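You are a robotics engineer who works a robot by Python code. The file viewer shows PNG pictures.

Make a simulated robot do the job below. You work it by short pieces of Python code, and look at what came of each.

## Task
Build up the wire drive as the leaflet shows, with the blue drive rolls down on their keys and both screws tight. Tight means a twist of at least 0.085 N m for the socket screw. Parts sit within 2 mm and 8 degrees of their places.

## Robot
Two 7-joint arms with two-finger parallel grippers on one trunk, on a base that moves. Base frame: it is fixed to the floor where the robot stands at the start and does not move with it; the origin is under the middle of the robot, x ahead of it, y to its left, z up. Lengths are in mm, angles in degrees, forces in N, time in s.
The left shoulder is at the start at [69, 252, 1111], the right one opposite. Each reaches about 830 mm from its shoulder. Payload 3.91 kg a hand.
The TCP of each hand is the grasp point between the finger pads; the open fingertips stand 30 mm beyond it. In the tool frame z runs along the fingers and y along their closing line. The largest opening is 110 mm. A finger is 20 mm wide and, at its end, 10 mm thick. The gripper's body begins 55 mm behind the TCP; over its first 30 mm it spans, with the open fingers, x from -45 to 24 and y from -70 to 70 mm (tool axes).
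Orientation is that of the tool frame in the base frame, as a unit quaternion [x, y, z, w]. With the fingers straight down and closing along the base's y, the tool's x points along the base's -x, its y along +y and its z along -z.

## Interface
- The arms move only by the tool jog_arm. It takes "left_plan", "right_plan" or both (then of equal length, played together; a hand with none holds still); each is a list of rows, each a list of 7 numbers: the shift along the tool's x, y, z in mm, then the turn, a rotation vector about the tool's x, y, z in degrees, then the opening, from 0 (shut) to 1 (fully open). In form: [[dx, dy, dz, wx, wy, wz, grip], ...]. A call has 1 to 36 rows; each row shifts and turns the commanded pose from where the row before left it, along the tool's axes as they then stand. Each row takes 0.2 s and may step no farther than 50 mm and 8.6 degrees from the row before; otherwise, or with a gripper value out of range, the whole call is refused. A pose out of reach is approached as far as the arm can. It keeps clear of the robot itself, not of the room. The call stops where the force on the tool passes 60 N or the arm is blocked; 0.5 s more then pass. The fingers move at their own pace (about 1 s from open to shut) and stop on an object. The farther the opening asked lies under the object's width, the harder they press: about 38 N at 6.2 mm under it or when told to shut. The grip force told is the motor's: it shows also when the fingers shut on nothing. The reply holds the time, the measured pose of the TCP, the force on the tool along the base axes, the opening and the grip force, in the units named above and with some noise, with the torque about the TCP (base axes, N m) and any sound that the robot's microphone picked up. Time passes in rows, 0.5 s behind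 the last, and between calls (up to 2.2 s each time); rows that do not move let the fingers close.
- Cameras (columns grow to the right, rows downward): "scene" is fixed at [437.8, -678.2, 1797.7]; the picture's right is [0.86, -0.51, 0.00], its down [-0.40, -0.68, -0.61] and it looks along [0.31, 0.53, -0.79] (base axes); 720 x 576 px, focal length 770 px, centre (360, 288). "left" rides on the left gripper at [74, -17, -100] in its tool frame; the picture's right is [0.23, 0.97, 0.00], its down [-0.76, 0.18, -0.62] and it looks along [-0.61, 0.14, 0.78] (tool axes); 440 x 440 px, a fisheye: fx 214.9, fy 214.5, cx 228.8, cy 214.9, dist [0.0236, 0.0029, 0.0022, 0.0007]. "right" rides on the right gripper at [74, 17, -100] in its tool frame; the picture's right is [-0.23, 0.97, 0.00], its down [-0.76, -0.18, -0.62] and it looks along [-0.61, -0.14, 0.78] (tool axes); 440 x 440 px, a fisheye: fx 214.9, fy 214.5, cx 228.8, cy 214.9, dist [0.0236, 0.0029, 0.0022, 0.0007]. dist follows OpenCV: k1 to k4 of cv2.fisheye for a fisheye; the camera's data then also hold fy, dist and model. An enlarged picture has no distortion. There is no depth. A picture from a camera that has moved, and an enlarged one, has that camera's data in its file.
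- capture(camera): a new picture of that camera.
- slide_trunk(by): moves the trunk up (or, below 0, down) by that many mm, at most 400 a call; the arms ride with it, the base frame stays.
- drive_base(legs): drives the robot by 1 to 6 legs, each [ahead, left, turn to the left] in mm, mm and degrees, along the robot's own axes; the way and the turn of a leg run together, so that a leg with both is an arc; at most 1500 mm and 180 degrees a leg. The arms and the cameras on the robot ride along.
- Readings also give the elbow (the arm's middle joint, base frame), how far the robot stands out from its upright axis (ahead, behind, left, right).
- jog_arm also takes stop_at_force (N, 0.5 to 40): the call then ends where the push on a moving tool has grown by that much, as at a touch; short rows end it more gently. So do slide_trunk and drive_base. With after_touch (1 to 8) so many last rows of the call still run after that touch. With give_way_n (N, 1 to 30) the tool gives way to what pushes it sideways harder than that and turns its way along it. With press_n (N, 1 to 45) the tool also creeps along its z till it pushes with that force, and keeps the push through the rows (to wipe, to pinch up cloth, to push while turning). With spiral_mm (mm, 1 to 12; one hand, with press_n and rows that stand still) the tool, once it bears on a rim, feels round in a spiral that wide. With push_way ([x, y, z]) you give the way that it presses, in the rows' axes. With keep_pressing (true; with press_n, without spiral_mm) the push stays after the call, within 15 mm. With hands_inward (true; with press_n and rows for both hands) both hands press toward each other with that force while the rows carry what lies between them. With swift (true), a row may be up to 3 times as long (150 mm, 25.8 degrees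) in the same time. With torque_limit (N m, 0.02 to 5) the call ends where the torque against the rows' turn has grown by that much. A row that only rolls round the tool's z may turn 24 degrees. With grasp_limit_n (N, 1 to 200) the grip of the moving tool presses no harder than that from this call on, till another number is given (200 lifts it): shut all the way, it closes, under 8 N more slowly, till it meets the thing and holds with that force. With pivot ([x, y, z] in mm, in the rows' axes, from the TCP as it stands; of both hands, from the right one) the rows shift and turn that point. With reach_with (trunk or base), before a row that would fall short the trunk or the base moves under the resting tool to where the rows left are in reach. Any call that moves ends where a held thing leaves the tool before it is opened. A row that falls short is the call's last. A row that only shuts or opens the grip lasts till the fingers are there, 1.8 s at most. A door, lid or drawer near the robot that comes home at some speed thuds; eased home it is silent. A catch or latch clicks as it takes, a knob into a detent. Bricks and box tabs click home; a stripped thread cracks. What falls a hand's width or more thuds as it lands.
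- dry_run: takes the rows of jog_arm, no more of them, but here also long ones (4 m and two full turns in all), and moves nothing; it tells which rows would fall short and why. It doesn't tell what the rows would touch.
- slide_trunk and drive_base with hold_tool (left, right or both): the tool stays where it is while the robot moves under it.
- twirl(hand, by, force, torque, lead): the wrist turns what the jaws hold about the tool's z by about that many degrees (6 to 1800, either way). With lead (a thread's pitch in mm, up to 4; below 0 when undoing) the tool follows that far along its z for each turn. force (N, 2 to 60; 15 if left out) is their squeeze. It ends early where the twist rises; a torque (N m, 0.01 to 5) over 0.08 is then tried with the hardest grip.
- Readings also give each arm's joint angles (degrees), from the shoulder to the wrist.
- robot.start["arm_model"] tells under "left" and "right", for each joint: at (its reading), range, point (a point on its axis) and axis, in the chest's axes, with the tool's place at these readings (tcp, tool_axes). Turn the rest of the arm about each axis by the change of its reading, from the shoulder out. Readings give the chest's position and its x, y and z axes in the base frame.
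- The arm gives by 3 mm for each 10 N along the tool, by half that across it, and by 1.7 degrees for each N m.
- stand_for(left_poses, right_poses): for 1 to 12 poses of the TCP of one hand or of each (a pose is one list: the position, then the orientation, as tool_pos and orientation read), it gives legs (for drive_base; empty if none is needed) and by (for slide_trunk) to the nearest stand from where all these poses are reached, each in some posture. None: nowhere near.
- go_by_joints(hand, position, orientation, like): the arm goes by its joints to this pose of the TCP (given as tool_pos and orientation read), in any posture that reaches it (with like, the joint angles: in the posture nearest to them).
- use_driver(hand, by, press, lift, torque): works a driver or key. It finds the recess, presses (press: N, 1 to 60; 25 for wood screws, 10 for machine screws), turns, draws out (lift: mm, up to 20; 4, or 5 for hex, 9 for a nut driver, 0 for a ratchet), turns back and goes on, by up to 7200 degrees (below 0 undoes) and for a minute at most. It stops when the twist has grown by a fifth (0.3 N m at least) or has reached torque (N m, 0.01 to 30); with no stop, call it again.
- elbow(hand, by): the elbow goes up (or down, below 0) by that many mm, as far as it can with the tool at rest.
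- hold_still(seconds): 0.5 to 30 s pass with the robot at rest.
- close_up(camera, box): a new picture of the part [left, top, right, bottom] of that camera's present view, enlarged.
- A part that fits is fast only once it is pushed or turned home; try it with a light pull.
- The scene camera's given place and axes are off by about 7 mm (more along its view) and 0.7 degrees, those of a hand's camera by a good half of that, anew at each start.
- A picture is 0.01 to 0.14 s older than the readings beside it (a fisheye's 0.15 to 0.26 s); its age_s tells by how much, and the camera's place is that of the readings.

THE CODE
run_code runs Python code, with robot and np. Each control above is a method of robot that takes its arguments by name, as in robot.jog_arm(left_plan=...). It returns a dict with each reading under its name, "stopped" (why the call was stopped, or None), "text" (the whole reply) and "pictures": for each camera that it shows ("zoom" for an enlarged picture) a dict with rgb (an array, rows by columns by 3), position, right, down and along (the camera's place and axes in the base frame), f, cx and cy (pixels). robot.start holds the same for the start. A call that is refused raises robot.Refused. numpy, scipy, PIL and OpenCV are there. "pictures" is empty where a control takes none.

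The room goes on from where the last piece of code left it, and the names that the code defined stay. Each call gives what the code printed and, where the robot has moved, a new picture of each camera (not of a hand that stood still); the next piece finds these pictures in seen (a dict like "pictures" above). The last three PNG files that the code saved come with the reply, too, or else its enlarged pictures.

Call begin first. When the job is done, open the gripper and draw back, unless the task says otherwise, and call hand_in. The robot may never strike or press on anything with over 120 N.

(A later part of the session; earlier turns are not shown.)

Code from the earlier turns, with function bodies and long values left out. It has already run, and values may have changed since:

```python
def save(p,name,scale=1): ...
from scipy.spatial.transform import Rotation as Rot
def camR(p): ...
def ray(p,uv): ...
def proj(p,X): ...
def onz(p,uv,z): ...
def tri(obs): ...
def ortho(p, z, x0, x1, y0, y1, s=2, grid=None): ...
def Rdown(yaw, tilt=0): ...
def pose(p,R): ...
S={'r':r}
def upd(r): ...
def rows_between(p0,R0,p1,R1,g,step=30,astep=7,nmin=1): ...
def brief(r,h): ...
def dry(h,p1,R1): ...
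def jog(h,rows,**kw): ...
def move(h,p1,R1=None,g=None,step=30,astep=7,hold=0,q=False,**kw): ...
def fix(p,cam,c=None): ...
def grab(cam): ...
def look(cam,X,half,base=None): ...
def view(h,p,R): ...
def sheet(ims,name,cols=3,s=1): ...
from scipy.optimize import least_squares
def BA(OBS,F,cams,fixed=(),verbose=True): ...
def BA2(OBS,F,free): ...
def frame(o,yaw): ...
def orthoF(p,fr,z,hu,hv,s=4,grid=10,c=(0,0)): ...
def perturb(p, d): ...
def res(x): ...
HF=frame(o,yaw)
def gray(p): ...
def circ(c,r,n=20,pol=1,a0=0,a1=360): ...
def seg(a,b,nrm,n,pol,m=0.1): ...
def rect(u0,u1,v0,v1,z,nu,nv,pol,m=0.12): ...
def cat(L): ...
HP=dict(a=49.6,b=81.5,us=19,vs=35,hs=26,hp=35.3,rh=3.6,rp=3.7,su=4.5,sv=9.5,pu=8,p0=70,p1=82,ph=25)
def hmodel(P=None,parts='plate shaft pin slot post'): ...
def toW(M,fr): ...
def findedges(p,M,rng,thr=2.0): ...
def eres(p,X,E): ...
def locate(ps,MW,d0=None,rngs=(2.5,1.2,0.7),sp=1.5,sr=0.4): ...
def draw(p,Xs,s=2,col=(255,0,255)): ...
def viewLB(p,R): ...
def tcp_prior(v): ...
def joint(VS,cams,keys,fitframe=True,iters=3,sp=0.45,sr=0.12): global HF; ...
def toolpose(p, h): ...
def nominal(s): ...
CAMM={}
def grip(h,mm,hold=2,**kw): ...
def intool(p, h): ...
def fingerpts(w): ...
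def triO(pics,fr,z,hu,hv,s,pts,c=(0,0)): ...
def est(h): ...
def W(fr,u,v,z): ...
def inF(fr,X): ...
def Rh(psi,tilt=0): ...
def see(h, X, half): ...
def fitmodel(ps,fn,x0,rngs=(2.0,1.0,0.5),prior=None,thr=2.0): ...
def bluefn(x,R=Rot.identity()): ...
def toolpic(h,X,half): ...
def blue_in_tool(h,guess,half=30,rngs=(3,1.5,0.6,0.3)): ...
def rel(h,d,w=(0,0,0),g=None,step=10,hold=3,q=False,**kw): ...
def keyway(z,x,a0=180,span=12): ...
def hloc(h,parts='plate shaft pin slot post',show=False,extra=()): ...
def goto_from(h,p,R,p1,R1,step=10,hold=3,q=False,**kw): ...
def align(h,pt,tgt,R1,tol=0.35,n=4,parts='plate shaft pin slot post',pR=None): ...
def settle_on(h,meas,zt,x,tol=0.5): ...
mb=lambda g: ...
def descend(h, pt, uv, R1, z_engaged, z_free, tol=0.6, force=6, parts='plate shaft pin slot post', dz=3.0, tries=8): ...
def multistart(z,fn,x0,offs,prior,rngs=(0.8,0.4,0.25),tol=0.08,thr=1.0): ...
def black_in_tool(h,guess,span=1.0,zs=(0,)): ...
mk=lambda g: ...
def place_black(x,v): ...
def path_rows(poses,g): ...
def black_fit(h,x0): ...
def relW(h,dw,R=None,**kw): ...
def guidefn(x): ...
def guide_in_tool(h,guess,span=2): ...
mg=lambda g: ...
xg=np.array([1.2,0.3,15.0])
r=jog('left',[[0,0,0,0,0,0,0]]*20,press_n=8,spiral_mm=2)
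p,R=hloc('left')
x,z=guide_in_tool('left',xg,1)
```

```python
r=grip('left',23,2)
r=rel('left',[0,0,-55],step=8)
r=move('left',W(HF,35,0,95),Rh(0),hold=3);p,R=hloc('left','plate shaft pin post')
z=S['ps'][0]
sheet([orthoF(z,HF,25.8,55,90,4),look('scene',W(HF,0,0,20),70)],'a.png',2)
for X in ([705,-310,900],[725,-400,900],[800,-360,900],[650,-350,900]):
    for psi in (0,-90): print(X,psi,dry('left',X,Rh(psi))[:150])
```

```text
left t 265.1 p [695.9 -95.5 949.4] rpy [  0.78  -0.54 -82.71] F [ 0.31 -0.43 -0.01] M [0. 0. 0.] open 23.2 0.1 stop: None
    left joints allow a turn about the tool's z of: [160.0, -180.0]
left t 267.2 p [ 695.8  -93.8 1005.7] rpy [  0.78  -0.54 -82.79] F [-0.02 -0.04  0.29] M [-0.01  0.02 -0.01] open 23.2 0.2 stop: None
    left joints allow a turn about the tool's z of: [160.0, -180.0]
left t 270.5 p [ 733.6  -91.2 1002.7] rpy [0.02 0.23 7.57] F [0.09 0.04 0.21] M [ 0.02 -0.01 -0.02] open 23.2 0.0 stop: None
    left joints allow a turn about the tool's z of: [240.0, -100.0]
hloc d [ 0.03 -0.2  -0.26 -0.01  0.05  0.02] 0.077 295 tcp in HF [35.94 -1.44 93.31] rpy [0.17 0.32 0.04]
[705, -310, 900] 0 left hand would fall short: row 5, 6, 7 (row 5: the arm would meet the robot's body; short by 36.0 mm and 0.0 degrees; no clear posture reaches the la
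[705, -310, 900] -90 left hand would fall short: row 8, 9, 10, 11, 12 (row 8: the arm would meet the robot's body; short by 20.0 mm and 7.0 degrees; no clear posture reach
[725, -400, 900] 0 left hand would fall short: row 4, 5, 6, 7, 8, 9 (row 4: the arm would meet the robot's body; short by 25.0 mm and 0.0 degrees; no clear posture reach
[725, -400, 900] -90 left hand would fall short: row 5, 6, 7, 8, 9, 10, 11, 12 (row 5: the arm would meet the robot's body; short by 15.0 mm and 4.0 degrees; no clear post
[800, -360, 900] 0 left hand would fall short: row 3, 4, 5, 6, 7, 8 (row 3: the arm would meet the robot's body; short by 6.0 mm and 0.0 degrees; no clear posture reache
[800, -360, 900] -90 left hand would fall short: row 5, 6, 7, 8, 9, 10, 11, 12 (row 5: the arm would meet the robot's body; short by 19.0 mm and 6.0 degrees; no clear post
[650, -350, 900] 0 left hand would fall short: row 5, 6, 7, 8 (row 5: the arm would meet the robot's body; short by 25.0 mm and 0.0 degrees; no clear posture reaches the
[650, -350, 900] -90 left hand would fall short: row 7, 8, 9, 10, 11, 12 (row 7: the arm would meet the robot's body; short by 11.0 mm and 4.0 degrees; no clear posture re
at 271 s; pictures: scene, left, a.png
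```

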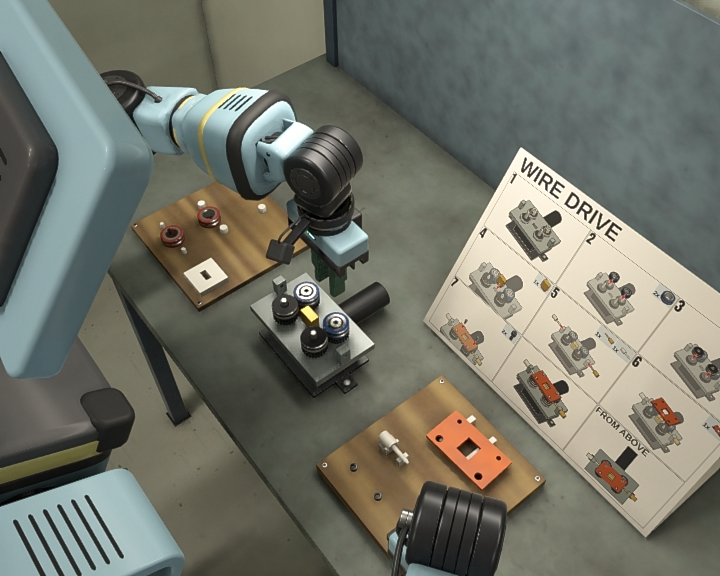

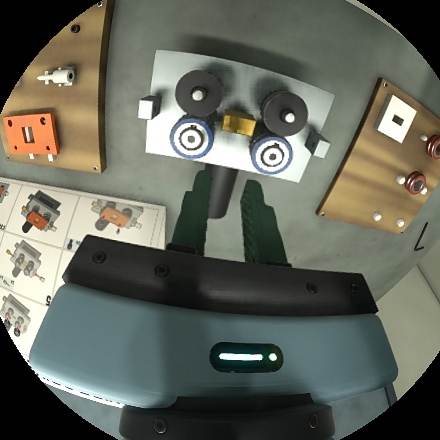

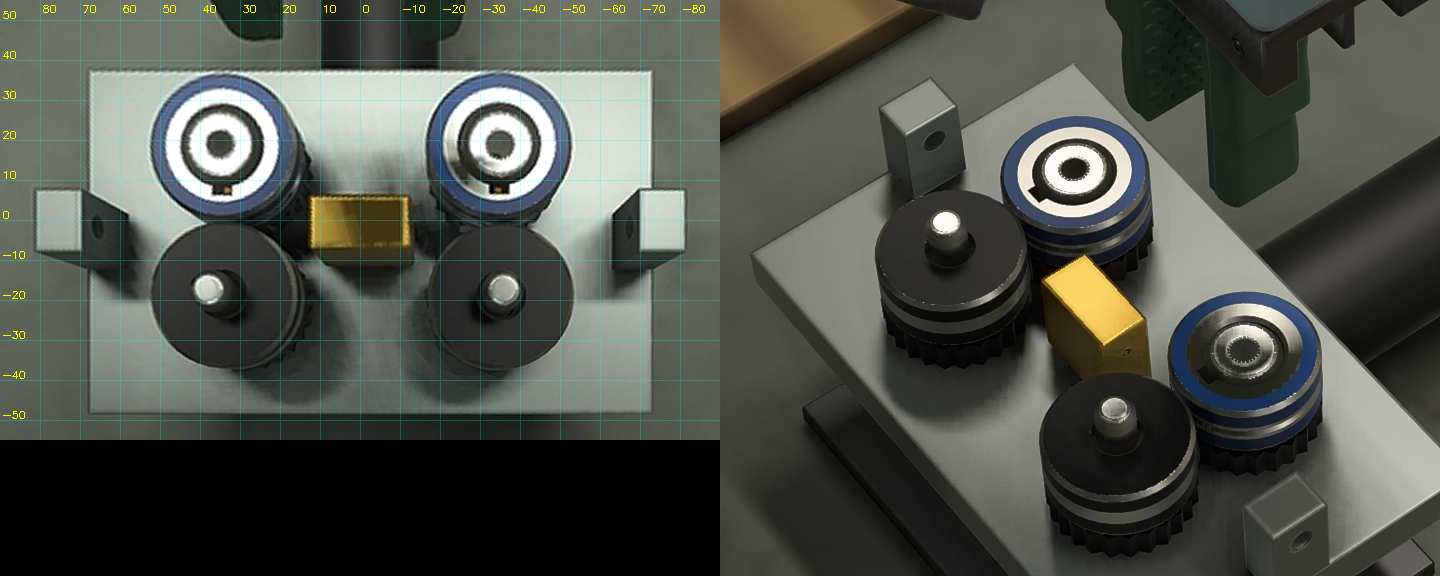

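```python
r=move('left',[660,170,1010],Rh(0),hold=2);qL=np.array(r['left_joint angles']);print(qL,r['left_elbow'],r['right_joint angles'],r['right_elbow'])
AM=robot.start['arm_model']
def fk(h,q):
    m=AM[h];Rm=np.eye(3);t=np.zeros(3);pts=[]
    for i in range(7):
        a=np.array(m['axis'][i]);a=a/np.linalg.norm(a);P=np.array(m['point'][i]);pts.append(Rm@P+t)
        Ri=Rot.from_rotvec(a*np.radians(q[i]-m['at'][i])).as_matrix()
        t=Rm@(P-Ri@P)+t;Rm=Rm@Ri
    C=np.array(S['r']['chest axes']).T;c=np.array(S['r']['chest position'])
    return c+C@(Rm@np.array(m['tcp'])+t),Rot.from_matrix(C@Rm@np.array(m['tool_axes']).T),np.array([c+C@p for p in pts])
print(fk('left',qL)[0],fk('left',qL)[2][3],fk('right',r['right_joint angles'])[0])
def iks(h,p,R,n=60,seed=0):
    rg=np.array(AM[h]['range']);rs=np.random.RandomState(seed);out=[]
    for k in range(n):
        q0=rs.uniform(rg[:,0],rg[:,1])
        def f(q):
            a,b,_=fk(h,q);return np.r_[a-p,np.degrees((b*R.inv()).as_rotvec())*3,0.3*((q-rg.mean(1))/(rg[:,1]-rg[:,0])*2)**3]
        s=least_squares(f,q0,bounds=(rg[:,0],rg[:,1]),max_nfev=60)
        if np.abs(s.fun[:6]).max()<1 and not any(np.abs(s.x-o).max()<12 for o in out):out.append(s.x)
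    return out
for p in ([700,-95,980],[720,-380,1020]):
    print(p)
    for q in iks('right',np.array(p,float),Rh(0),40):print(q.round(0),fk('right',q)[2][3].round(0))
```

```text
left t 273.1 p [ 657.9  170.7 1009.4] rpy [0.01 0.11 7.34] F [-0.18  0.48  0.22] M [ 0.03 -0.02  0.04] open 23.2 0.0 stop: None
    left joints allow a turn about the tool's z of: [230.0, -110.0]
[ 122.5   49.4  -80.4  107.4   96.3 -101.3   58.9] [446.5, 387.1, 1136.5] [0.0, 90.8, 42.6, 123.9, -81.5, 101.1, -144.8] [377.5, -699.6, 1123.8]
[ 657.44  169.98 1009.84] [ 447.15  386.35 1137.19] [ 620.59 -519.64 1000.92]
[700, -95, 980]
[ 131.   16.  -96.   92.  -79.   87. -105.] [ 632. -396. 1181.]
[ 116.   15.  -77.   92.  -92.  102. -103.] [ 639. -391. 1107.]
[123.  16. -86.  92.  94. -95.  76.] [ 638. -396. 1142.]
[ 154.    7. -127.   92.  -51.   63. -116.] [ 587. -354. 1294.]
[720, -380, 1020]
[ 125.   59.  -82.  108.  -82.  102. -130.] [ 535. -617. 1142.]
[-15. 129.  46. 108. 115. -78.  43.] [ 507. -597. 1264.]
[  -8.  135.   34.  108.  -59.   70. -141.] [ 499. -577. 1299.]
[ -7. 136.  32. 108. 122. -69.  38.] [ 498. -572. 1305.]
[-26. 124.  61. 108. 108. -86.  46.] [ 516. -611. 1224.]
[ 128.   59.  -86.  108.   99. -100.   50.] [ 533. -618. 1151.]
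at 273 s; pictures: scene, left
```

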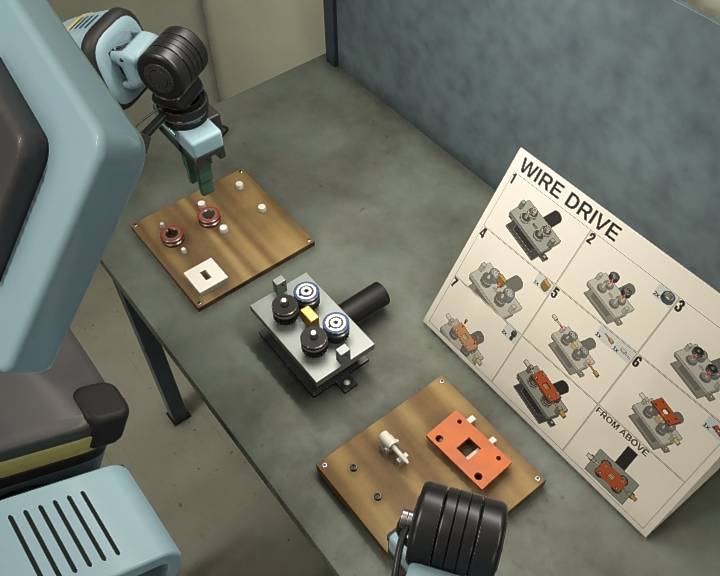

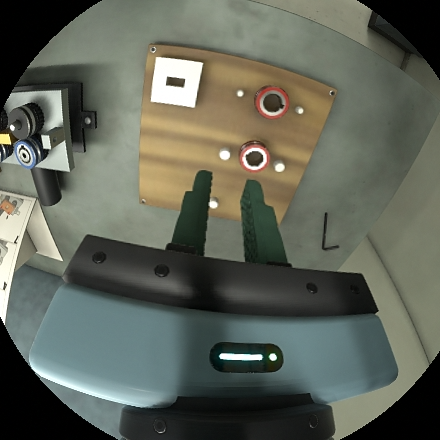

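```python
r=move('right',[620,-500,1060],Rh(-40),hold=2);q0=np.array(r['right_joint angles']);print(q0)
sol=[q for q in iks('right',np.array([660,-440,1060.]),Rh(-40),30) if q[0]>90 and q[5]>0];print(sol)
q1=sol[0]
for t in np.linspace(0,1,7):
    a,b,c=fk('right',q0+(q1-q0)*t);print(a.round(0),c[3].round(0))
```

```text
right t 274.7 p [ 619.3 -498.6 1058.4] rpy [ -0.19  -0.17 -32.41] F [-0.05  0.2   0.13] M [-0.01 -0.01  0.05] open 110.2 0.1 stop: None
    right joints allow a turn about the tool's z of: [270.0, -70.0]
[   5.2   98.2   44.7  122.2  -72.3  103.5 -101.2]
[array([134.6 ,  71.89, -83.78, 117.3 , -75.32, 106.51, -92.36])]
[ 619. -499. 1060.] [ 393. -693. 1170.]
[ 614. -517. 1052.] [ 376. -700. 1149.]
[ 616. -516. 1039.] [ 377. -701. 1124.]
[ 625. -499. 1031.] [ 394. -697. 1105.]
[ 638. -475. 1031.] [ 422. -688. 1103.]
[ 650. -452. 1041.] [ 451. -676. 1120.]
[ 660. -440. 1060.] [ 469. -664. 1155.]
at 275 s; pictures: scene, right
```

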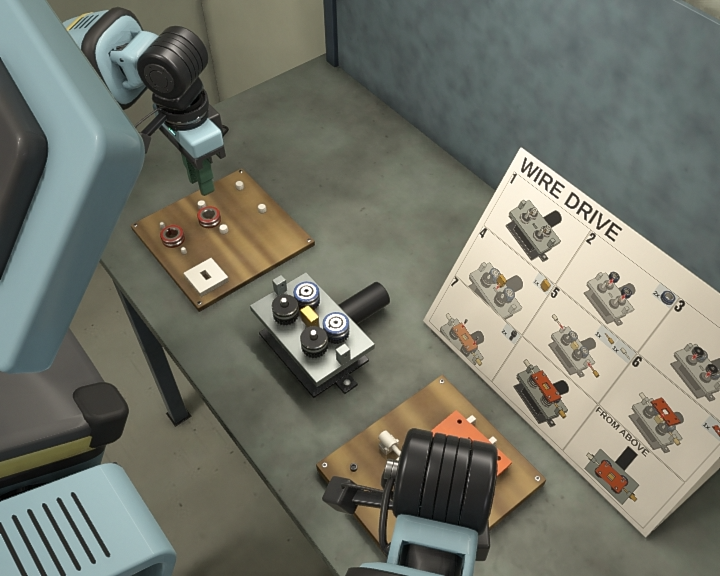

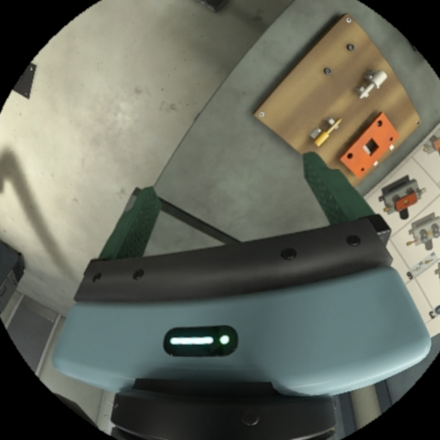

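```python
r=upd(robot.go_by_joints(hand='right',position=[660,-440,1060],orientation=[float(a) for a in Rh(-40).as_quat()],like=[float(a) for a in q1]));brief(r,'right');print(r['right_joint angles'])
RV=[]
def viewR(p,R):
    r=move('right',p,R,hold=4)
    b=grab('right');v={'hand':'right','base':b,'r':{k:x for k,x in r.items() if k!='pictures'}}
    v['all']=look('right',W(HF,0,0,5),95,b);v['L']=look('right',W(HF,0,48,15),48,b);v['R']=look('right',W(HF,0,-48,15),48,b)
    RV.append(v);return v
for uvz,psi,t in [((35,-5,100),0,0),((0,0,160),0,-20),((15,-30,95),-45,0),((0,-30,95),-90,0),((10,-40,125),-90,-20),((-25,-25,100),-135,0),((-40,0,100),-180,0),((-20,25,100),-225,0),((0,35,100),-270,0),((0,45,125),-270,-18)]:
    p=W(HF,*uvz);R=Rh(psi,t);d=dry('right',p,R)
    if 'every row' not in d: print(p,psi,d);continue
    viewR(p,R)
sheet([v['all'] for v in RV],'a.png',4)
```

```text
right t 280.1 p [ 659.7 -439.9 1059.5] rpy [ -0.03   0.11 -32.41] F [1.1 0.8 0.5] M [-0.01  0.02  0.  ] open 110.2 0.1 stop: None
[4.3, 115.3, 43.8, 115.6, -63.2, 92.9, -99.0]
[ 733.47  -95.59 1009.36] 0 right hand would fall short: row 7, 8, 9 (row 7: joint 2 at its end (1 is at the shoulder); short by 33.0 mm and 4.0 degrees; another posture of the arm reaches the last pose; with reach_with the robot looks for a place from which the rows are in reach)
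[ 698.11  -95.23 1069.36] 0 right hand would fall short: row 7, 8, 9 (row 7: joint 2 at its end (1 is at the shoulder); short by 20.0 mm and 2.0 degrees; another posture of the arm reaches the last pose; with reach_with the robot looks for a place from which the rows are in reach)
[ 716.93 -123.   1004.36] -45 right hand would fall short: row 7, 8, 9 (row 7: joint 2 at its end (1 is at the shoulder); short by 8.0 mm and 0.0 degrees; another posture of the arm reaches the last pose; with reach_with the robot looks for a place from which the rows are in reach)
[ 702.06 -124.97 1004.36] -90 right hand would fall short: row 8, 9 (row 8: joint 2 at its end (1 is at the shoulder); short by 38.0 mm and 6.0 degrees; another posture of the arm reaches the last pose; with reach_with the robot looks for a place from which the rows are in reach)
[ 713.29 -133.57 1034.36] -90 right hand would fall short: row 6, 7, 8 (row 6: joint 2 at its end (1 is at the shoulder); short by 29.0 mm and 5.0 degrees; another posture of the arm reaches the last pose; with reach_with the robot looks for a place from which the rows are in reach)
[ 676.62 -123.3  1009.36] -135 right hand would fall short: row 10, 11, 12 (row 10: joint 2 at its end (1 is at the shoulder); short by 18.0 mm and 5.0 degrees; another posture of the arm reaches the last pose; with reach_with the robot looks for a place from which the rows are in reach)
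[ 658.46 -100.49 1009.36] -180 right hand would fall short: row 14, 15, 16, 17, 18 (row 14: joint 2 at its end (1 is at the shoulder); short by 15.0 mm and 6.0 degrees; another posture of the arm reaches the last pose; with reach_with the robot looks for a place from which the rows are in reach)
[ 675.    -73.08 1009.36] -225 right hand would fall short: row 15, 16, 17, 18, 19, 20, 21, 22 (row 15: joint 2, 7 at its end (1 is at the shoulder); short by 18.0 mm and 8.0 degrees; another posture of the arm reaches the last pose; with reach_with the robot looks for a place from which the rows are in reach)
[ 693.51  -60.54 1009.36] -270 right hand would fall short: row 12, 13, 14, 15, 16, 17 (row 12: joint 2 at its end (1 is at the shoulder); short by 25.0 mm and 8.0 degrees; another posture of the arm reaches the last pose; with reach_with the robot looks for a place from which the rows are in reach)
[ 692.2   -50.63 1034.36] -270 right hand would fall short: row 13, 14, 15, 16, 17 (row 13: joint 2 at its end (1 is at the shoulder); short by 6.0 mm and 2.0 degrees; another posture of the arm reaches the last pose; with reach_with the robot looks for a place from which the rows are in reach)
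Traceback (most recent call last):
  File "code54", line 13, in <module>
    sheet([v['all'] for v in RV],'a.png',4)
    ~~~~~^^^^^^^^^^^^^^^^^^^^^^^^^^^^^^^^^^
  File "code15", line 36, in sheet
    h=max(i.shape[0] for i in ims);w=max(i.shape[1] for i in ims);n=len(ims);rows=(n+cols-1)//cols
ValueError: max() iterable argument is empty
at 280 s; pictures: scene, right
```

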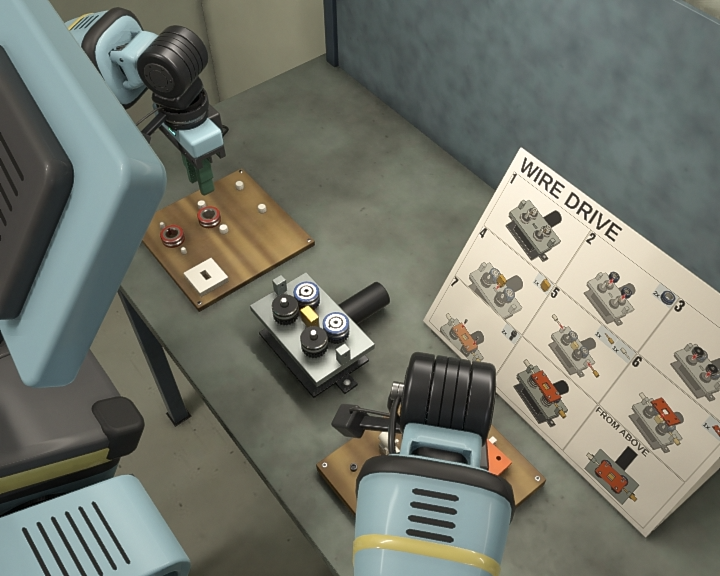

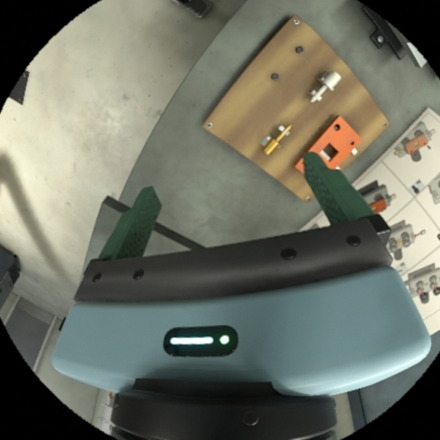

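```python
print(S['r']['text'])
pt=np.array([700,-130,1070.])
sol=[q for q in iks('right',pt,Rh(-60),30) if q[0]>90 and q[5]>0];print(sol)
q0=np.array(S['r']['right_joint angles']);q1=sol[0]
for t in np.linspace(0,1,7):
    a,b,c=fk('right',q0+(q1-q0)*t);print(a.round(0),c[3].round(0))
```

```text
time: 280.1
left_tool_pos: [658.4, 170.6, 1010.9]
left_orientation: [-0.065, 0.998, 0.0, -0.001]
left_force: [0.1, 0.1, 0.0]
left_moment: [0.04, -0.02, 0.01]
left_opening: 23.2
left_grip_force: 0.0
left_joint angles: [130.6, 49.3, -82.8, 106.8, 100.6, -102.1, 59.2]
left_elbow: [450.9, 388.5, 1133.8]
right_tool_pos: [659.7, -439.9, 1059.5]
right_orientation: [0.279, 0.96, 0.0, -0.001]
right_force: [1.1, 0.8, 0.5]
right_moment: [-0.01, 0.02, 0.0]
right_opening: 110.2
right_grip_force: 0.1
right_joint angles: [4.3, 115.3, 43.8, 115.6, -63.2, 92.9, -99.0]
right_elbow: [439.4, -653.9, 1222.5]
trunk travel left (down, up): [-379.0, 135.0]
robot x, y, heading: [203.7, -130.8, 7.7]
stands out: [539.0, 306.0, 555.0, 622.0]
chest position: [261.1, -126.3, 1097.3]
chest axes: [[0.8524, 0.1101, -0.5112], [-0.1281, 0.9918, 0.0], [0.507, 0.0655, 0.8595]]
[array([141.45,  20.39, -87.62,  91.16, -70.2 ,  98.92, -47.44])]
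[ 661. -440. 1060.] [ 438. -652. 1222.]
[ 657. -513. 1044.] [ 384. -694. 1151.]
[ 671. -508. 1001.] [ 393. -697. 1062.]
[ 704. -427.  980.] [ 460. -661. 1005.]
[ 725. -308. 1000.] [ 550. -595. 1013.]
[ 715. -197. 1037.] [ 615. -511. 1089.]
[ 700. -130. 1070.] [ 620. -423. 1202.]
at 280 s; pictures: none, as the robot has not moved
```

```python
r=move('right',[660,-440,1100],Rh(-50))
pt=np.array([700,-130,1100.])
sol=[q for q in iks('right',pt,Rh(-60),30) if q[0]>90 and q[5]>0];print(sol)
try:
    r=upd(robot.go_by_joints(hand='right',position=[float(a) for a in pt],orientation=[float(a) for a in Rh(-60).as_quat()],like=[float(a) for a in sol[0]]));print(r['text'])
except robot.Refused as e: print('refused',e)
```

```text
right t 281.0 p [ 658.1 -438.5 1100.2] rpy [  0.08  -0.21 -42.45] F [-1.  -0.1 -0.3] M [-0.01 -0.02  0.03] open 110.2 0.0 stop: None
    right joints allow a turn about the tool's z of: [280.0, -80.0]
[array([146.24,  19.66, -91.41,  88.52, -65.56,  97.82, -49.93])]
time: 286.9
left_tool_pos: [658.6, 170.2, 1010.8]
left_orientation: [-0.064, 0.998, 0.0, 0.0]
left_force: [-0.5, -0.4, -0.2]
left_moment: [-0.01, 0.04, -0.01]
left_opening: 23.2
left_grip_force: 0.0
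left_joint angles: [128.8, 49.5, -82.7, 107.3, 99.6, -101.5, 59.2]
left_elbow: [446.0, 387.3, 1135.2]
right_tool_pos: [699.4, -130.0, 1100.7]
right_orientation: [0.441, 0.898, 0.001, -0.001]
right_force: [0.2, 0.9, -0.1]
right_moment: [-0.03, -0.03, 0.01]
right_opening: 110.2
right_grip_force: 0.0
right_joint angles: [143.9, 19.7, -88.2, 88.5, -67.5, 99.8, -49.1]
right_elbow: [613.8, -419.5, 1226.8]
trunk travel left (down, up): [-358.0, 156.0]
robot x, y, heading: [203.7, -130.8, 7.7]
stands out: [557.0, 304.0, 555.0, 399.0]
chest position: [258.6, -126.0, 1105.2]
chest axes: [[0.8574, 0.1108, -0.5025], [-0.1281, 0.9918, 0.0001], [0.4984, 0.0643, 0.8646]]
at 287 s; pictures: scene, right
```

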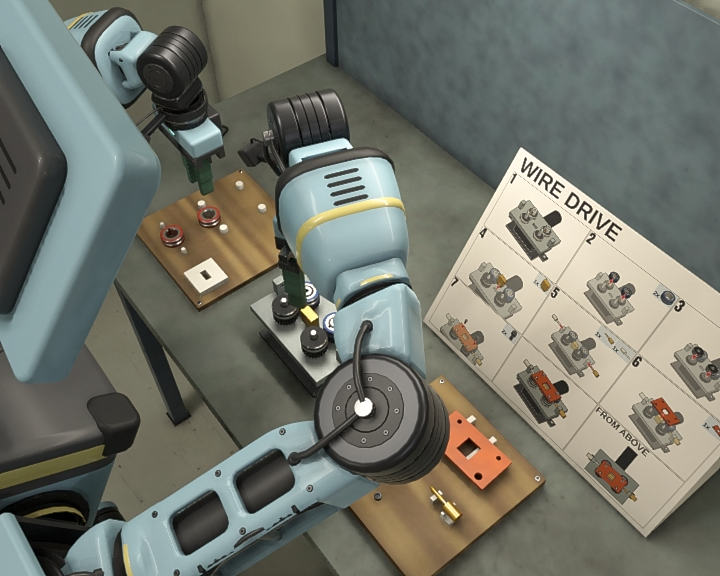

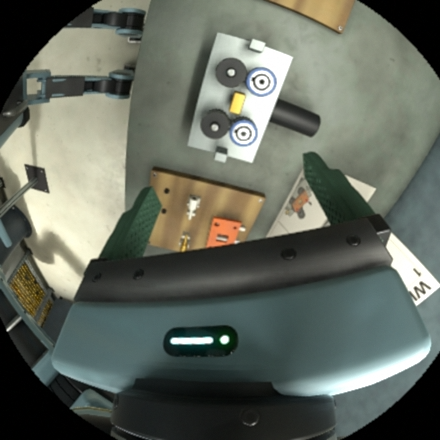

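```python
r=move('left',[600,300,1020],Rh(0))
for uvz,psi,t in [((15,-30,100),-45,0),((35,-5,100),0,0),((0,0,160),0,-20),((0,-30,100),-90,0),((10,-40,125),-90,-20),((-25,-25,100),-135,0),((-40,0,100),-180,0),((-20,25,100),-225,0),((0,35,100),-262,0),((0,45,125),-240,-18)]:
    p=W(HF,*uvz);R=Rh(psi,t);d=dry('right',p,R)
    if 'every row' not in d: print(p,psi,d);continue
    viewR(p,R)
sheet([v['all'] for v in RV],'a.png',4)
```

```text
left t 288.4 p [ 602.7  303.4 1018.4] rpy [-0.11  0.01  7.34] F [-0.1  0.3  0.4] M [-0.01  0.01  0.01] open 23.2 0.0 stop: None
    left joints allow a turn about the tool's z of: [210.0, -130.0]
right t 290.1 p [ 718.6 -122.9 1008.5] rpy [ -0.22  -0.07 -37.56] F [ 0.12  0.31 -0.29] M [-0.02 -0.01  0.02] open 110.2 0.0 stop: None
    right joints allow a turn about the tool's z of: [260.0, -110.0]
right t 292.4 p [ 731.9  -96.7 1010.2] rpy [-0.11  0.01  7.45] F [-0.09 -0.12 -0.13] M [0.   0.03 0.01] open 110.2 0.0 stop: None
    right joints allow a turn about the tool's z of: [310.0, -60.0]
right t 293.9 p [ 699.7  -95.1 1070.2] rpy [ -0.01 -20.43   7.81] F [ 0.21  0.1  -0.27] M [ 0.03  0.01 -0.01] open 110.2 0.1 stop: None
    right joints allow a turn about the tool's z of: [270.0, -70.0]
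right t 297.6 p [ 700.7 -125.3 1009. ] rpy [ -0.24   0.1  -82.62] F [ 0.09 -0.18  0.18] M [ 0.01 -0.01  0.  ] open 110.2 0.1 stop: None
    right joints allow a turn about the tool's z of: [210.0, -150.0]
right t 299.1 p [ 711.2 -134.  1035.2] rpy [  0.11 -19.76 -82.12] F [ 0.1   0.01 -0.1 ] M [ 0.02 -0.02 -0.03] open 110.2 0.0 stop: None
    right joints allow a turn about the tool's z of: [210.0, -150.0]
right t 301.6 p [ 677.2 -124.1 1009.8] rpy [   0.16   -0.2  -127.64] F [-0.08  0.09 -0.25] M [0. 0. 0.] open 110.2 0.1 stop: None
    right joints allow a turn about the tool's z of: [160.0, -200.0]
right t 303.9 p [ 656.3 -100.9 1009. ] rpy [   0.21   -0.24 -172.2 ] F [ 0.2   0.09 -0.16] M [-0.02 -0.02  0.02] open 110.2 0.0 stop: None
    right joints allow a turn about the tool's z of: [110.0, -250.0]
right t 306.2 p [ 675.5  -73.5 1010. ] rpy [ -0.22  -0.07 142.3 ] F [-0.17  0.3  -0.13] M [0.03 0.04 0.01] open 110.2 0.1 stop: None
    right joints allow a turn about the tool's z of: [70.0, -290.0]
right t 308.3 p [ 693.2  -60.  1010.7] rpy [  0.07  -0.09 105.37] F [ 0.03 -0.11 -0.2 ] M [0. 0. 0.] open 110.2 0.0 stop: None
    right joints allow a turn about the tool's z of: [40.0, -330.0]
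right t 310.2 p [ 693.9  -51.6 1034.2] rpy [ -0.07 -17.76 127.35] F [0.21 0.4  0.17] M [-0.05  0.    0.  ] open 110.2 0.1 stop: None
    right joints allow a turn about the tool's z of: [80.0, -300.0]
at 310 s; pictures: scene, right, left, a.png
```

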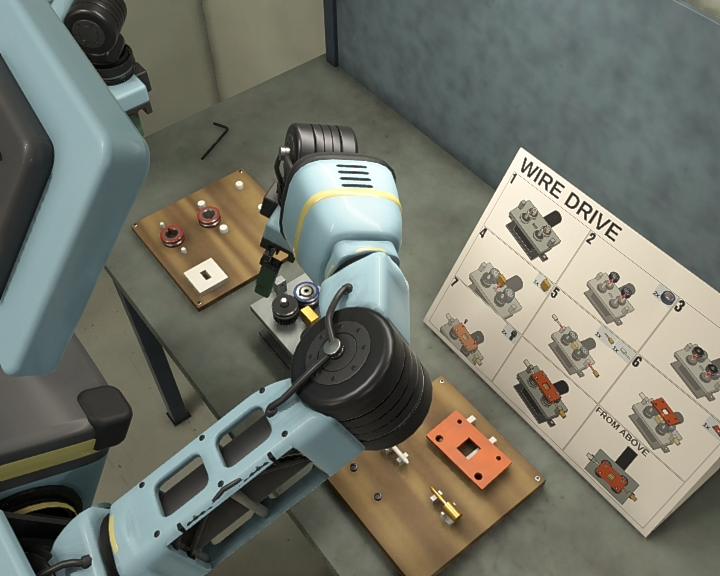

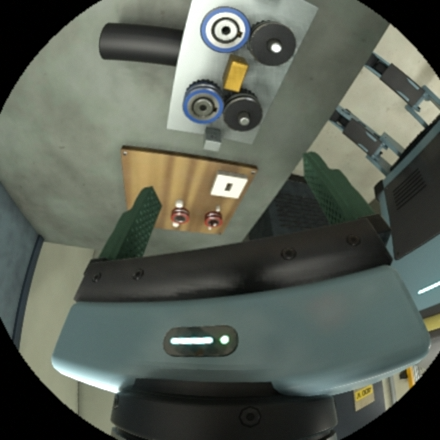

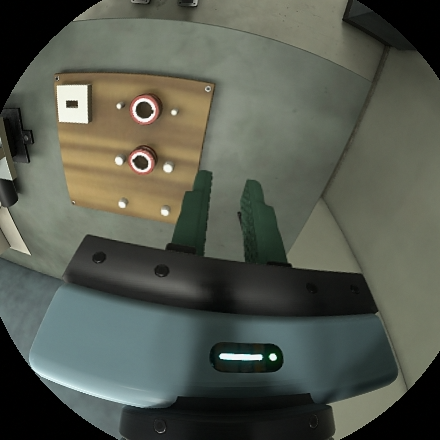

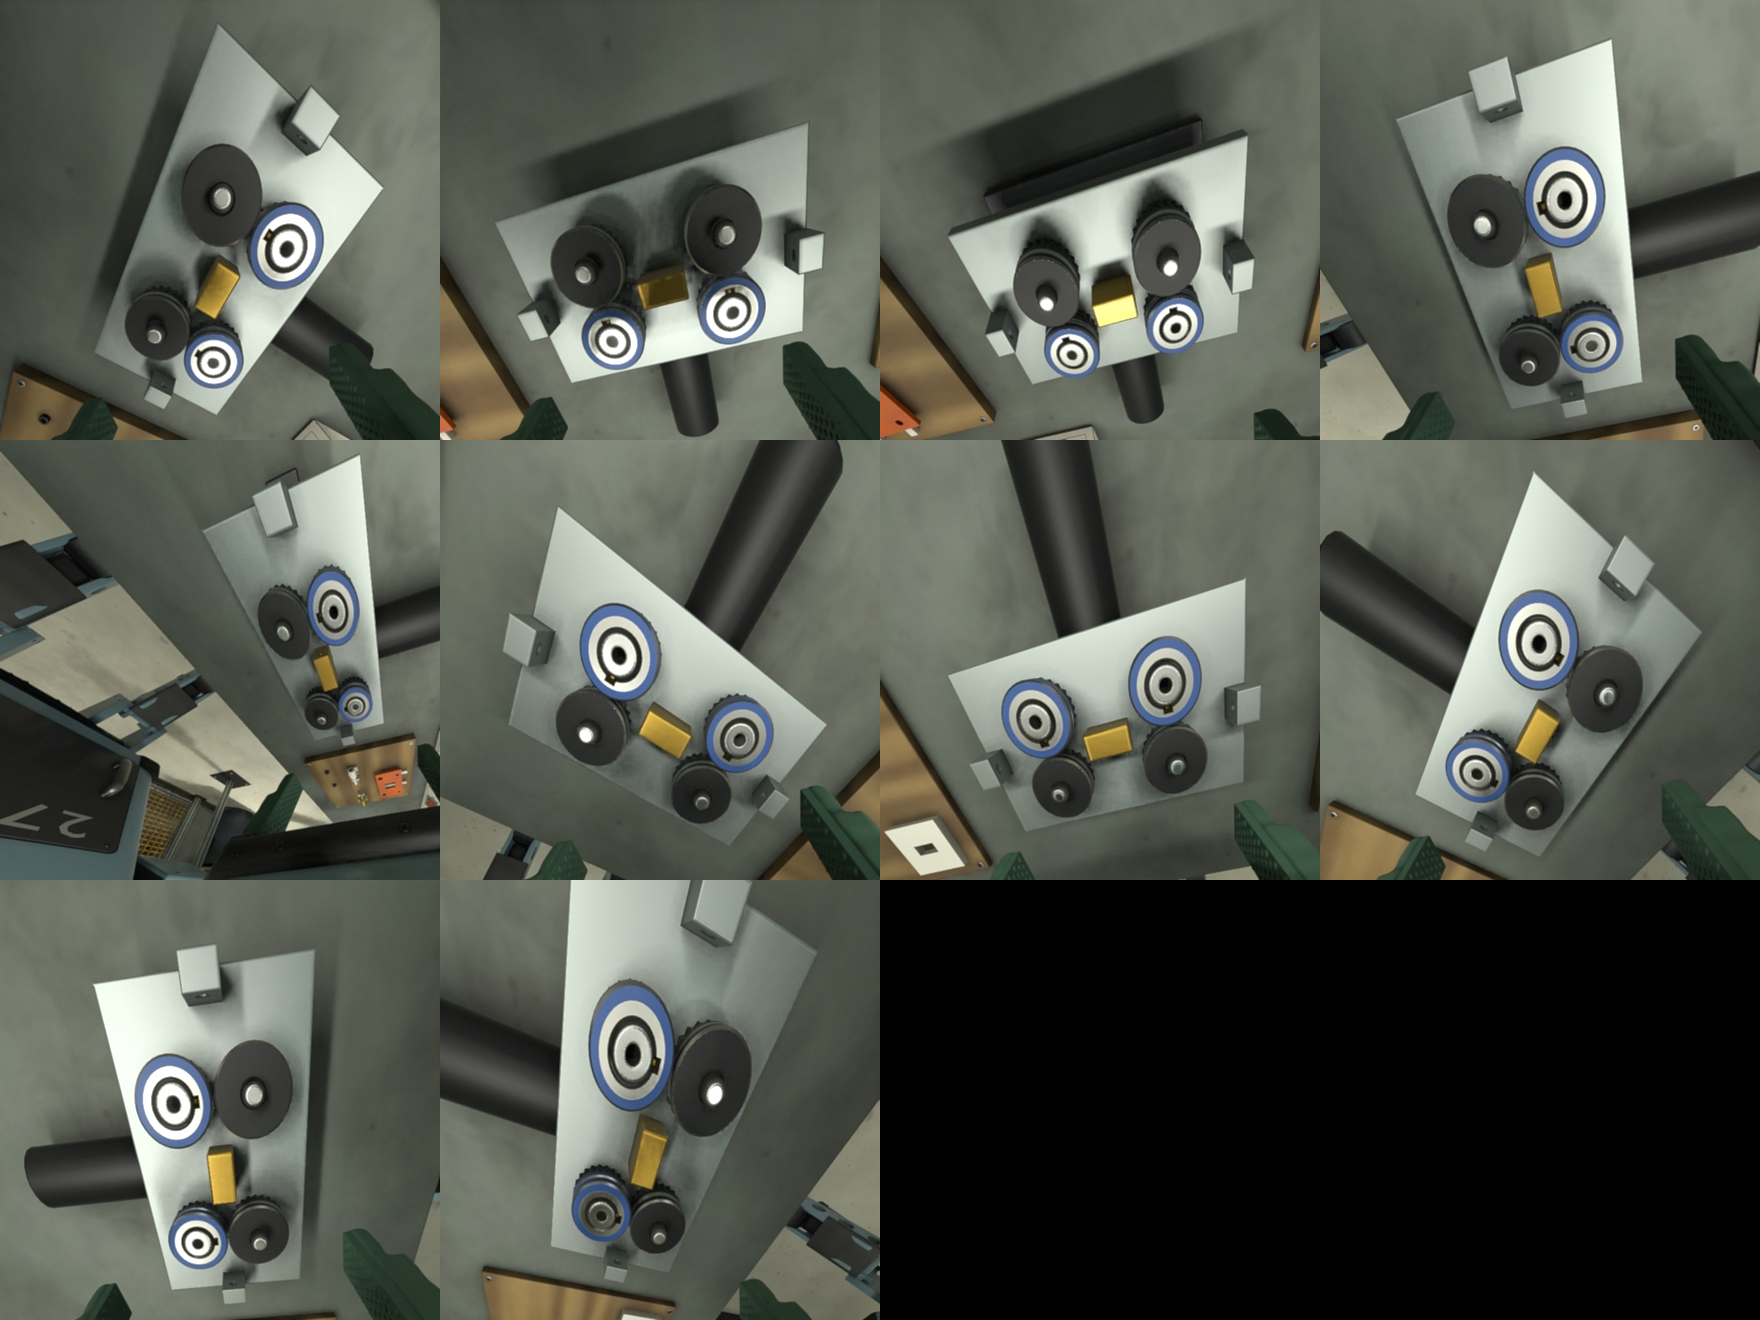

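```python
HP.update(bLu=18.8,bLv=34.6,bRu=19.0,bRv=-34.5,bz=26.1)
_h0=hmodel
PARTS=['plate shaft pin post blue']
def hmodel(P=None,parts=None):
    P=P or HP;parts=parts or PARTS[0];L=[_h0(P,parts)]
    if 'blue' in parts:
        for s in 'LR':
            c=[P['b%su'%s],P['b%sv'%s],P['bz']];L+=[circ(c,14.0,30,-1),circ(c,10.5,24,1)]
    return cat(L)
pk=[dict(shL=(287,249),shR=(213,360),pinL=(222,198),pinR=(154,336)),dict(shL=(732,312),shR=(612,341),pinL=(725,234),pinR=(583,273)),dict(shL=(1174,327),shR=(1071,355),pinL=(1170,267),pinR=(1046,302)),dict(shL=(1564,200),shR=(1592,345),pinL=(1482,225),pinR=(1525,362)),
dict(shL=(333,612),shR=(355,707),pinL=(283,633),pinR=(320,721)),dict(shL=(619,655),shR=(739,739),pinL=(586,734),pinR=(701,802)),dict(shL=(1035,721),shR=(1165,684),pinL=(1058,795),pinR=(1176,767)),dict(shL=(1476,773),shR=(1538,644),pinL=(1535,812),pinR=(1607,696)),
dict(shL=(197,1243),shR=(173,1104),pinL=(259,1244),pinR=(254,1095)),dict(shL=(601,1216),shR=(632,1053),pinL=(659,1237),pinR=(714,1095))]
FW=dict(shL=W(HF,18.63,34.73,26.85),shR=W(HF,18.63,-34.73,26.85),pinL=W(HF,-18.63,34.73,35.4),pinR=W(HF,-18.63,-34.73,35.4))
O=[(v['all'],n,(uv[0]%440,uv[1]%440),1.0) for v,k in zip(RV,pk) for n,uv in k.items()]
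e=BA(O,FW,['right'],fixed=list(FW))
joint(RV,['right'],['bLu','bLv','bRu','bRv','bz'],fitframe=False,sp=0.5,sr=0.15)
MW=toW(hmodel(),HF)
sheet([draw(perturb(fix(v['L']['raw'],'right'),v['d']),MW[0],1) for v in RV[:8]],'a.png',4)
Ms=[Rot.from_matrix(Rot.from_quat(v['r']['right_orientation']).as_matrix().T@camR(v['all']['raw'])) for v in RV]
print(np.degrees((Rot.from_matrix(CAMM['right']).inv()*Rot.concatenate(Ms).mean()).as_rotvec()))
```

```text
{'right': array([ 4.81,  8.71, -0.74,  1.66, -0.92, -0.34])} rms mm 1.1389943329986911
{'right': array([ 1.98,  3.02, -2.46,  0.1 , -0.23,  0.24])} [0.17 0.17 0.16 0.05 0.05 0.05]
[698.11 -95.23 909.36] [0.   0.   7.55] [100. 100. 100. 100.]
{'a': 49.4, 'b': 80.92, 'us': 18.63, 'vs': 34.73, 'hs': 26.85, 'hp': 35.38, 'rh': 3.6, 'rp': 3.3, 'su': 4.54, 'sv': 9.34, 'pu': 7.41, 'p0': 69.87, 'p1': 80.87, 'ph': 25.97, 'bLu': 18.57, 'bLv': 34.53, 'bRu': 18.92, 'bRv': -34.48, 'bz': 26.26}
[-0.58 -1.15  0.3  -0.06 -0.21  0.04] [-0.67 -0.94  0.94] 0.116 487
[ 0.32 -1.23  0.69 -0.08 -0.15  0.01] [ 0.61 -0.64  1.48] 0.115 490
[-1.01 -0.88  0.17 -0.11  0.04 -0.09] [-0.9  -0.31  0.17] 0.124 456
[-1.1  -1.44  0.46  0.09 -0.13 -0.04] [-0.71 -0.44  0.55] 0.087 488
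[-1.16 -0.16  0.01 -0.02 -0.02  0.05] [-2.24  0.09  0.62] 0.139 471
[ 0.12 -1.55 -0.   -0.02  0.18  0.05] [-0.34 -1.24  0.88] 0.134 471
[-0.13 -0.12  0.24 -0.03 -0.08 -0.01] [-1.11 -0.38  0.35] 0.133 465
[-0.97 -2.2   0.59  0.02 -0.15 -0.14] [-0.48 -1.79  0.84] 0.105 483
[-0.17 -1.19  0.91 -0.01 -0.15 -0.06] [0.38 0.12 1.4 ] 0.12 503
[-0.58 -0.07  0.53 -0.06  0.09  0.12] [-0.56 -0.26  0.54] 0.109 423
[ 0.05  0.   -0.02]
at 310 s; pictures: a.png
```

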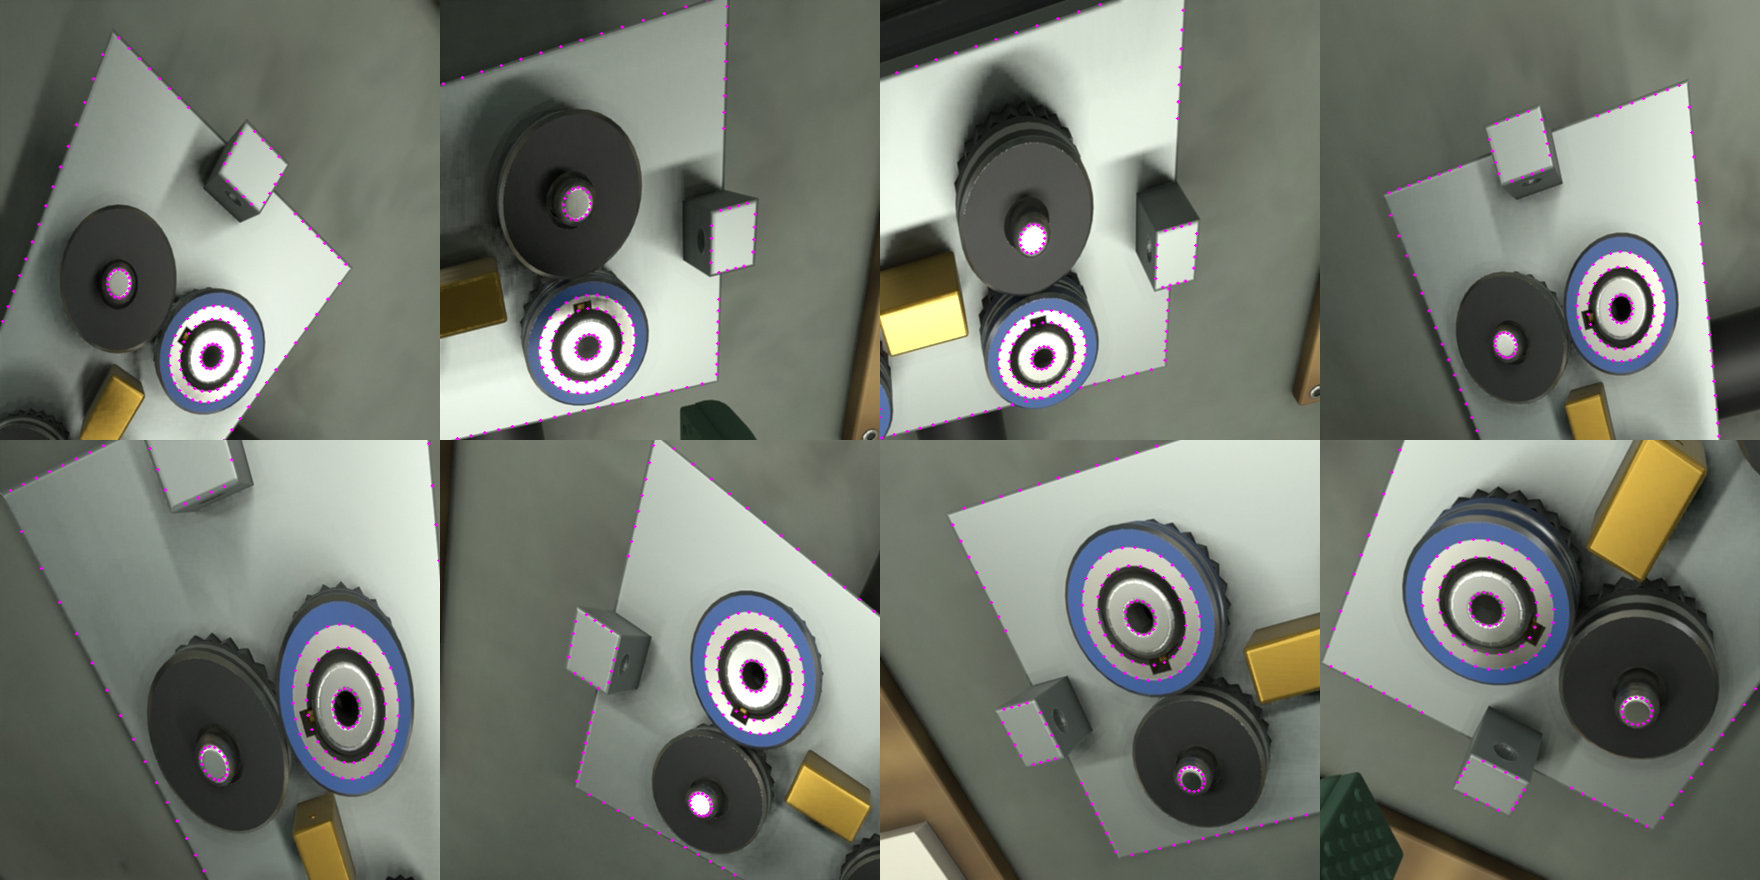

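```python
def vframe(v,sgn):
    # picture: up = z, seen from the side sgn*v ; frame axes (z, +-u, +-v)
    M=np.array([[0,0,1],[sgn,0,0],[0,sgn,0]],float).T
    return (W(HF,0,v,0),HF[1]*Rot.from_matrix(M))
ims=[]
for k,i,s_ in [('L',6,1),('L',7,1),('L',8,1),('L',9,1),('R',0,-1),('R',3,-1),('R',4,-1),('R',5,-1)]:
    v=RV[i];ims.append(orthoF(perturb(fix(v[k]['raw'],'right'),v['d']),vframe(s_*69.4,-s_),0,15,12,14,2,(14,0)))
sheet(ims,'b.png',4)
RB=[]
RBP={'white':[706,-300,878],'brass':[722,-400,878],'plate':[795,-355,878],'s1':[650,-298,866],'s2':[656,-348,866]}
def viewRB(p,R):
    r=move('right',p,R,hold=4);b=grab('right');v={'hand':'right','base':b,'r':{k:x for k,x in r.items() if k!='pictures'}}
    v['all']=look('right',[725,-350,865],130,b)
    for n,X in RBP.items(): v[n]=look('right',X,62 if n=='plate' else 38,b)
    RB.append(v)
move('right',W(HF,0,0,110),Rh(-240),q=True)
viewRB([715,-330,975],Rh(-255))
viewRB([690,-350,975],Rh(-180))
viewRB([715,-370,975],Rh(-90))
viewRB([735,-350,975],Rh(-10))
RF=frame([725,-350,0],7.55)
def av(v,k): return perturb(fix(v[k]['raw'],v['hand']),np.r_[tcp_prior(v)/2,0,0,0])
sheet([orthoF(av(v,'all'),RF,878,110,110,3,20) for v in RB],'a.png',2)
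```

```text
right t 314.0 p [ 712.4 -334.2  973.5] rpy [  0.     0.   112.33] F [ 0.44 -0.11 -0.21] M [0.01 0.   0.02] open 110.2 0.0 stop: None
    right joints allow a turn about the tool's z of: [50.0, -300.0]
right t 317.1 p [ 691.9 -348.7  975.9] rpy [  -0.23    0.02 -172.43] F [0.44 0.11 0.06] M [ 0.02 -0.02 -0.02] open 110.2 0.2 stop: None
    right joints allow a turn about the tool's z of: [120.0, -230.0]
right t 320.6 p [ 716.  -368.6  975.9] rpy [  0.25   0.07 -82.62] F [ 0.02  0.   -0.36] M [ 0.01 -0.03  0.  ] open 110.2 0.1 stop: None
    right joints allow a turn about the tool's z of: [210.0, -130.0]
right t 323.9 p [ 734.2 -351.   975.8] rpy [-0.11 -0.   -2.06] F [-0.15 -0.05 -0.16] M [-0.02 -0.02  0.01] open 110.2 0.1 stop: None
    right joints allow a turn about the tool's z of: [300.0, -50.0]
at 324 s; pictures: scene, right, b.png, a.png
```

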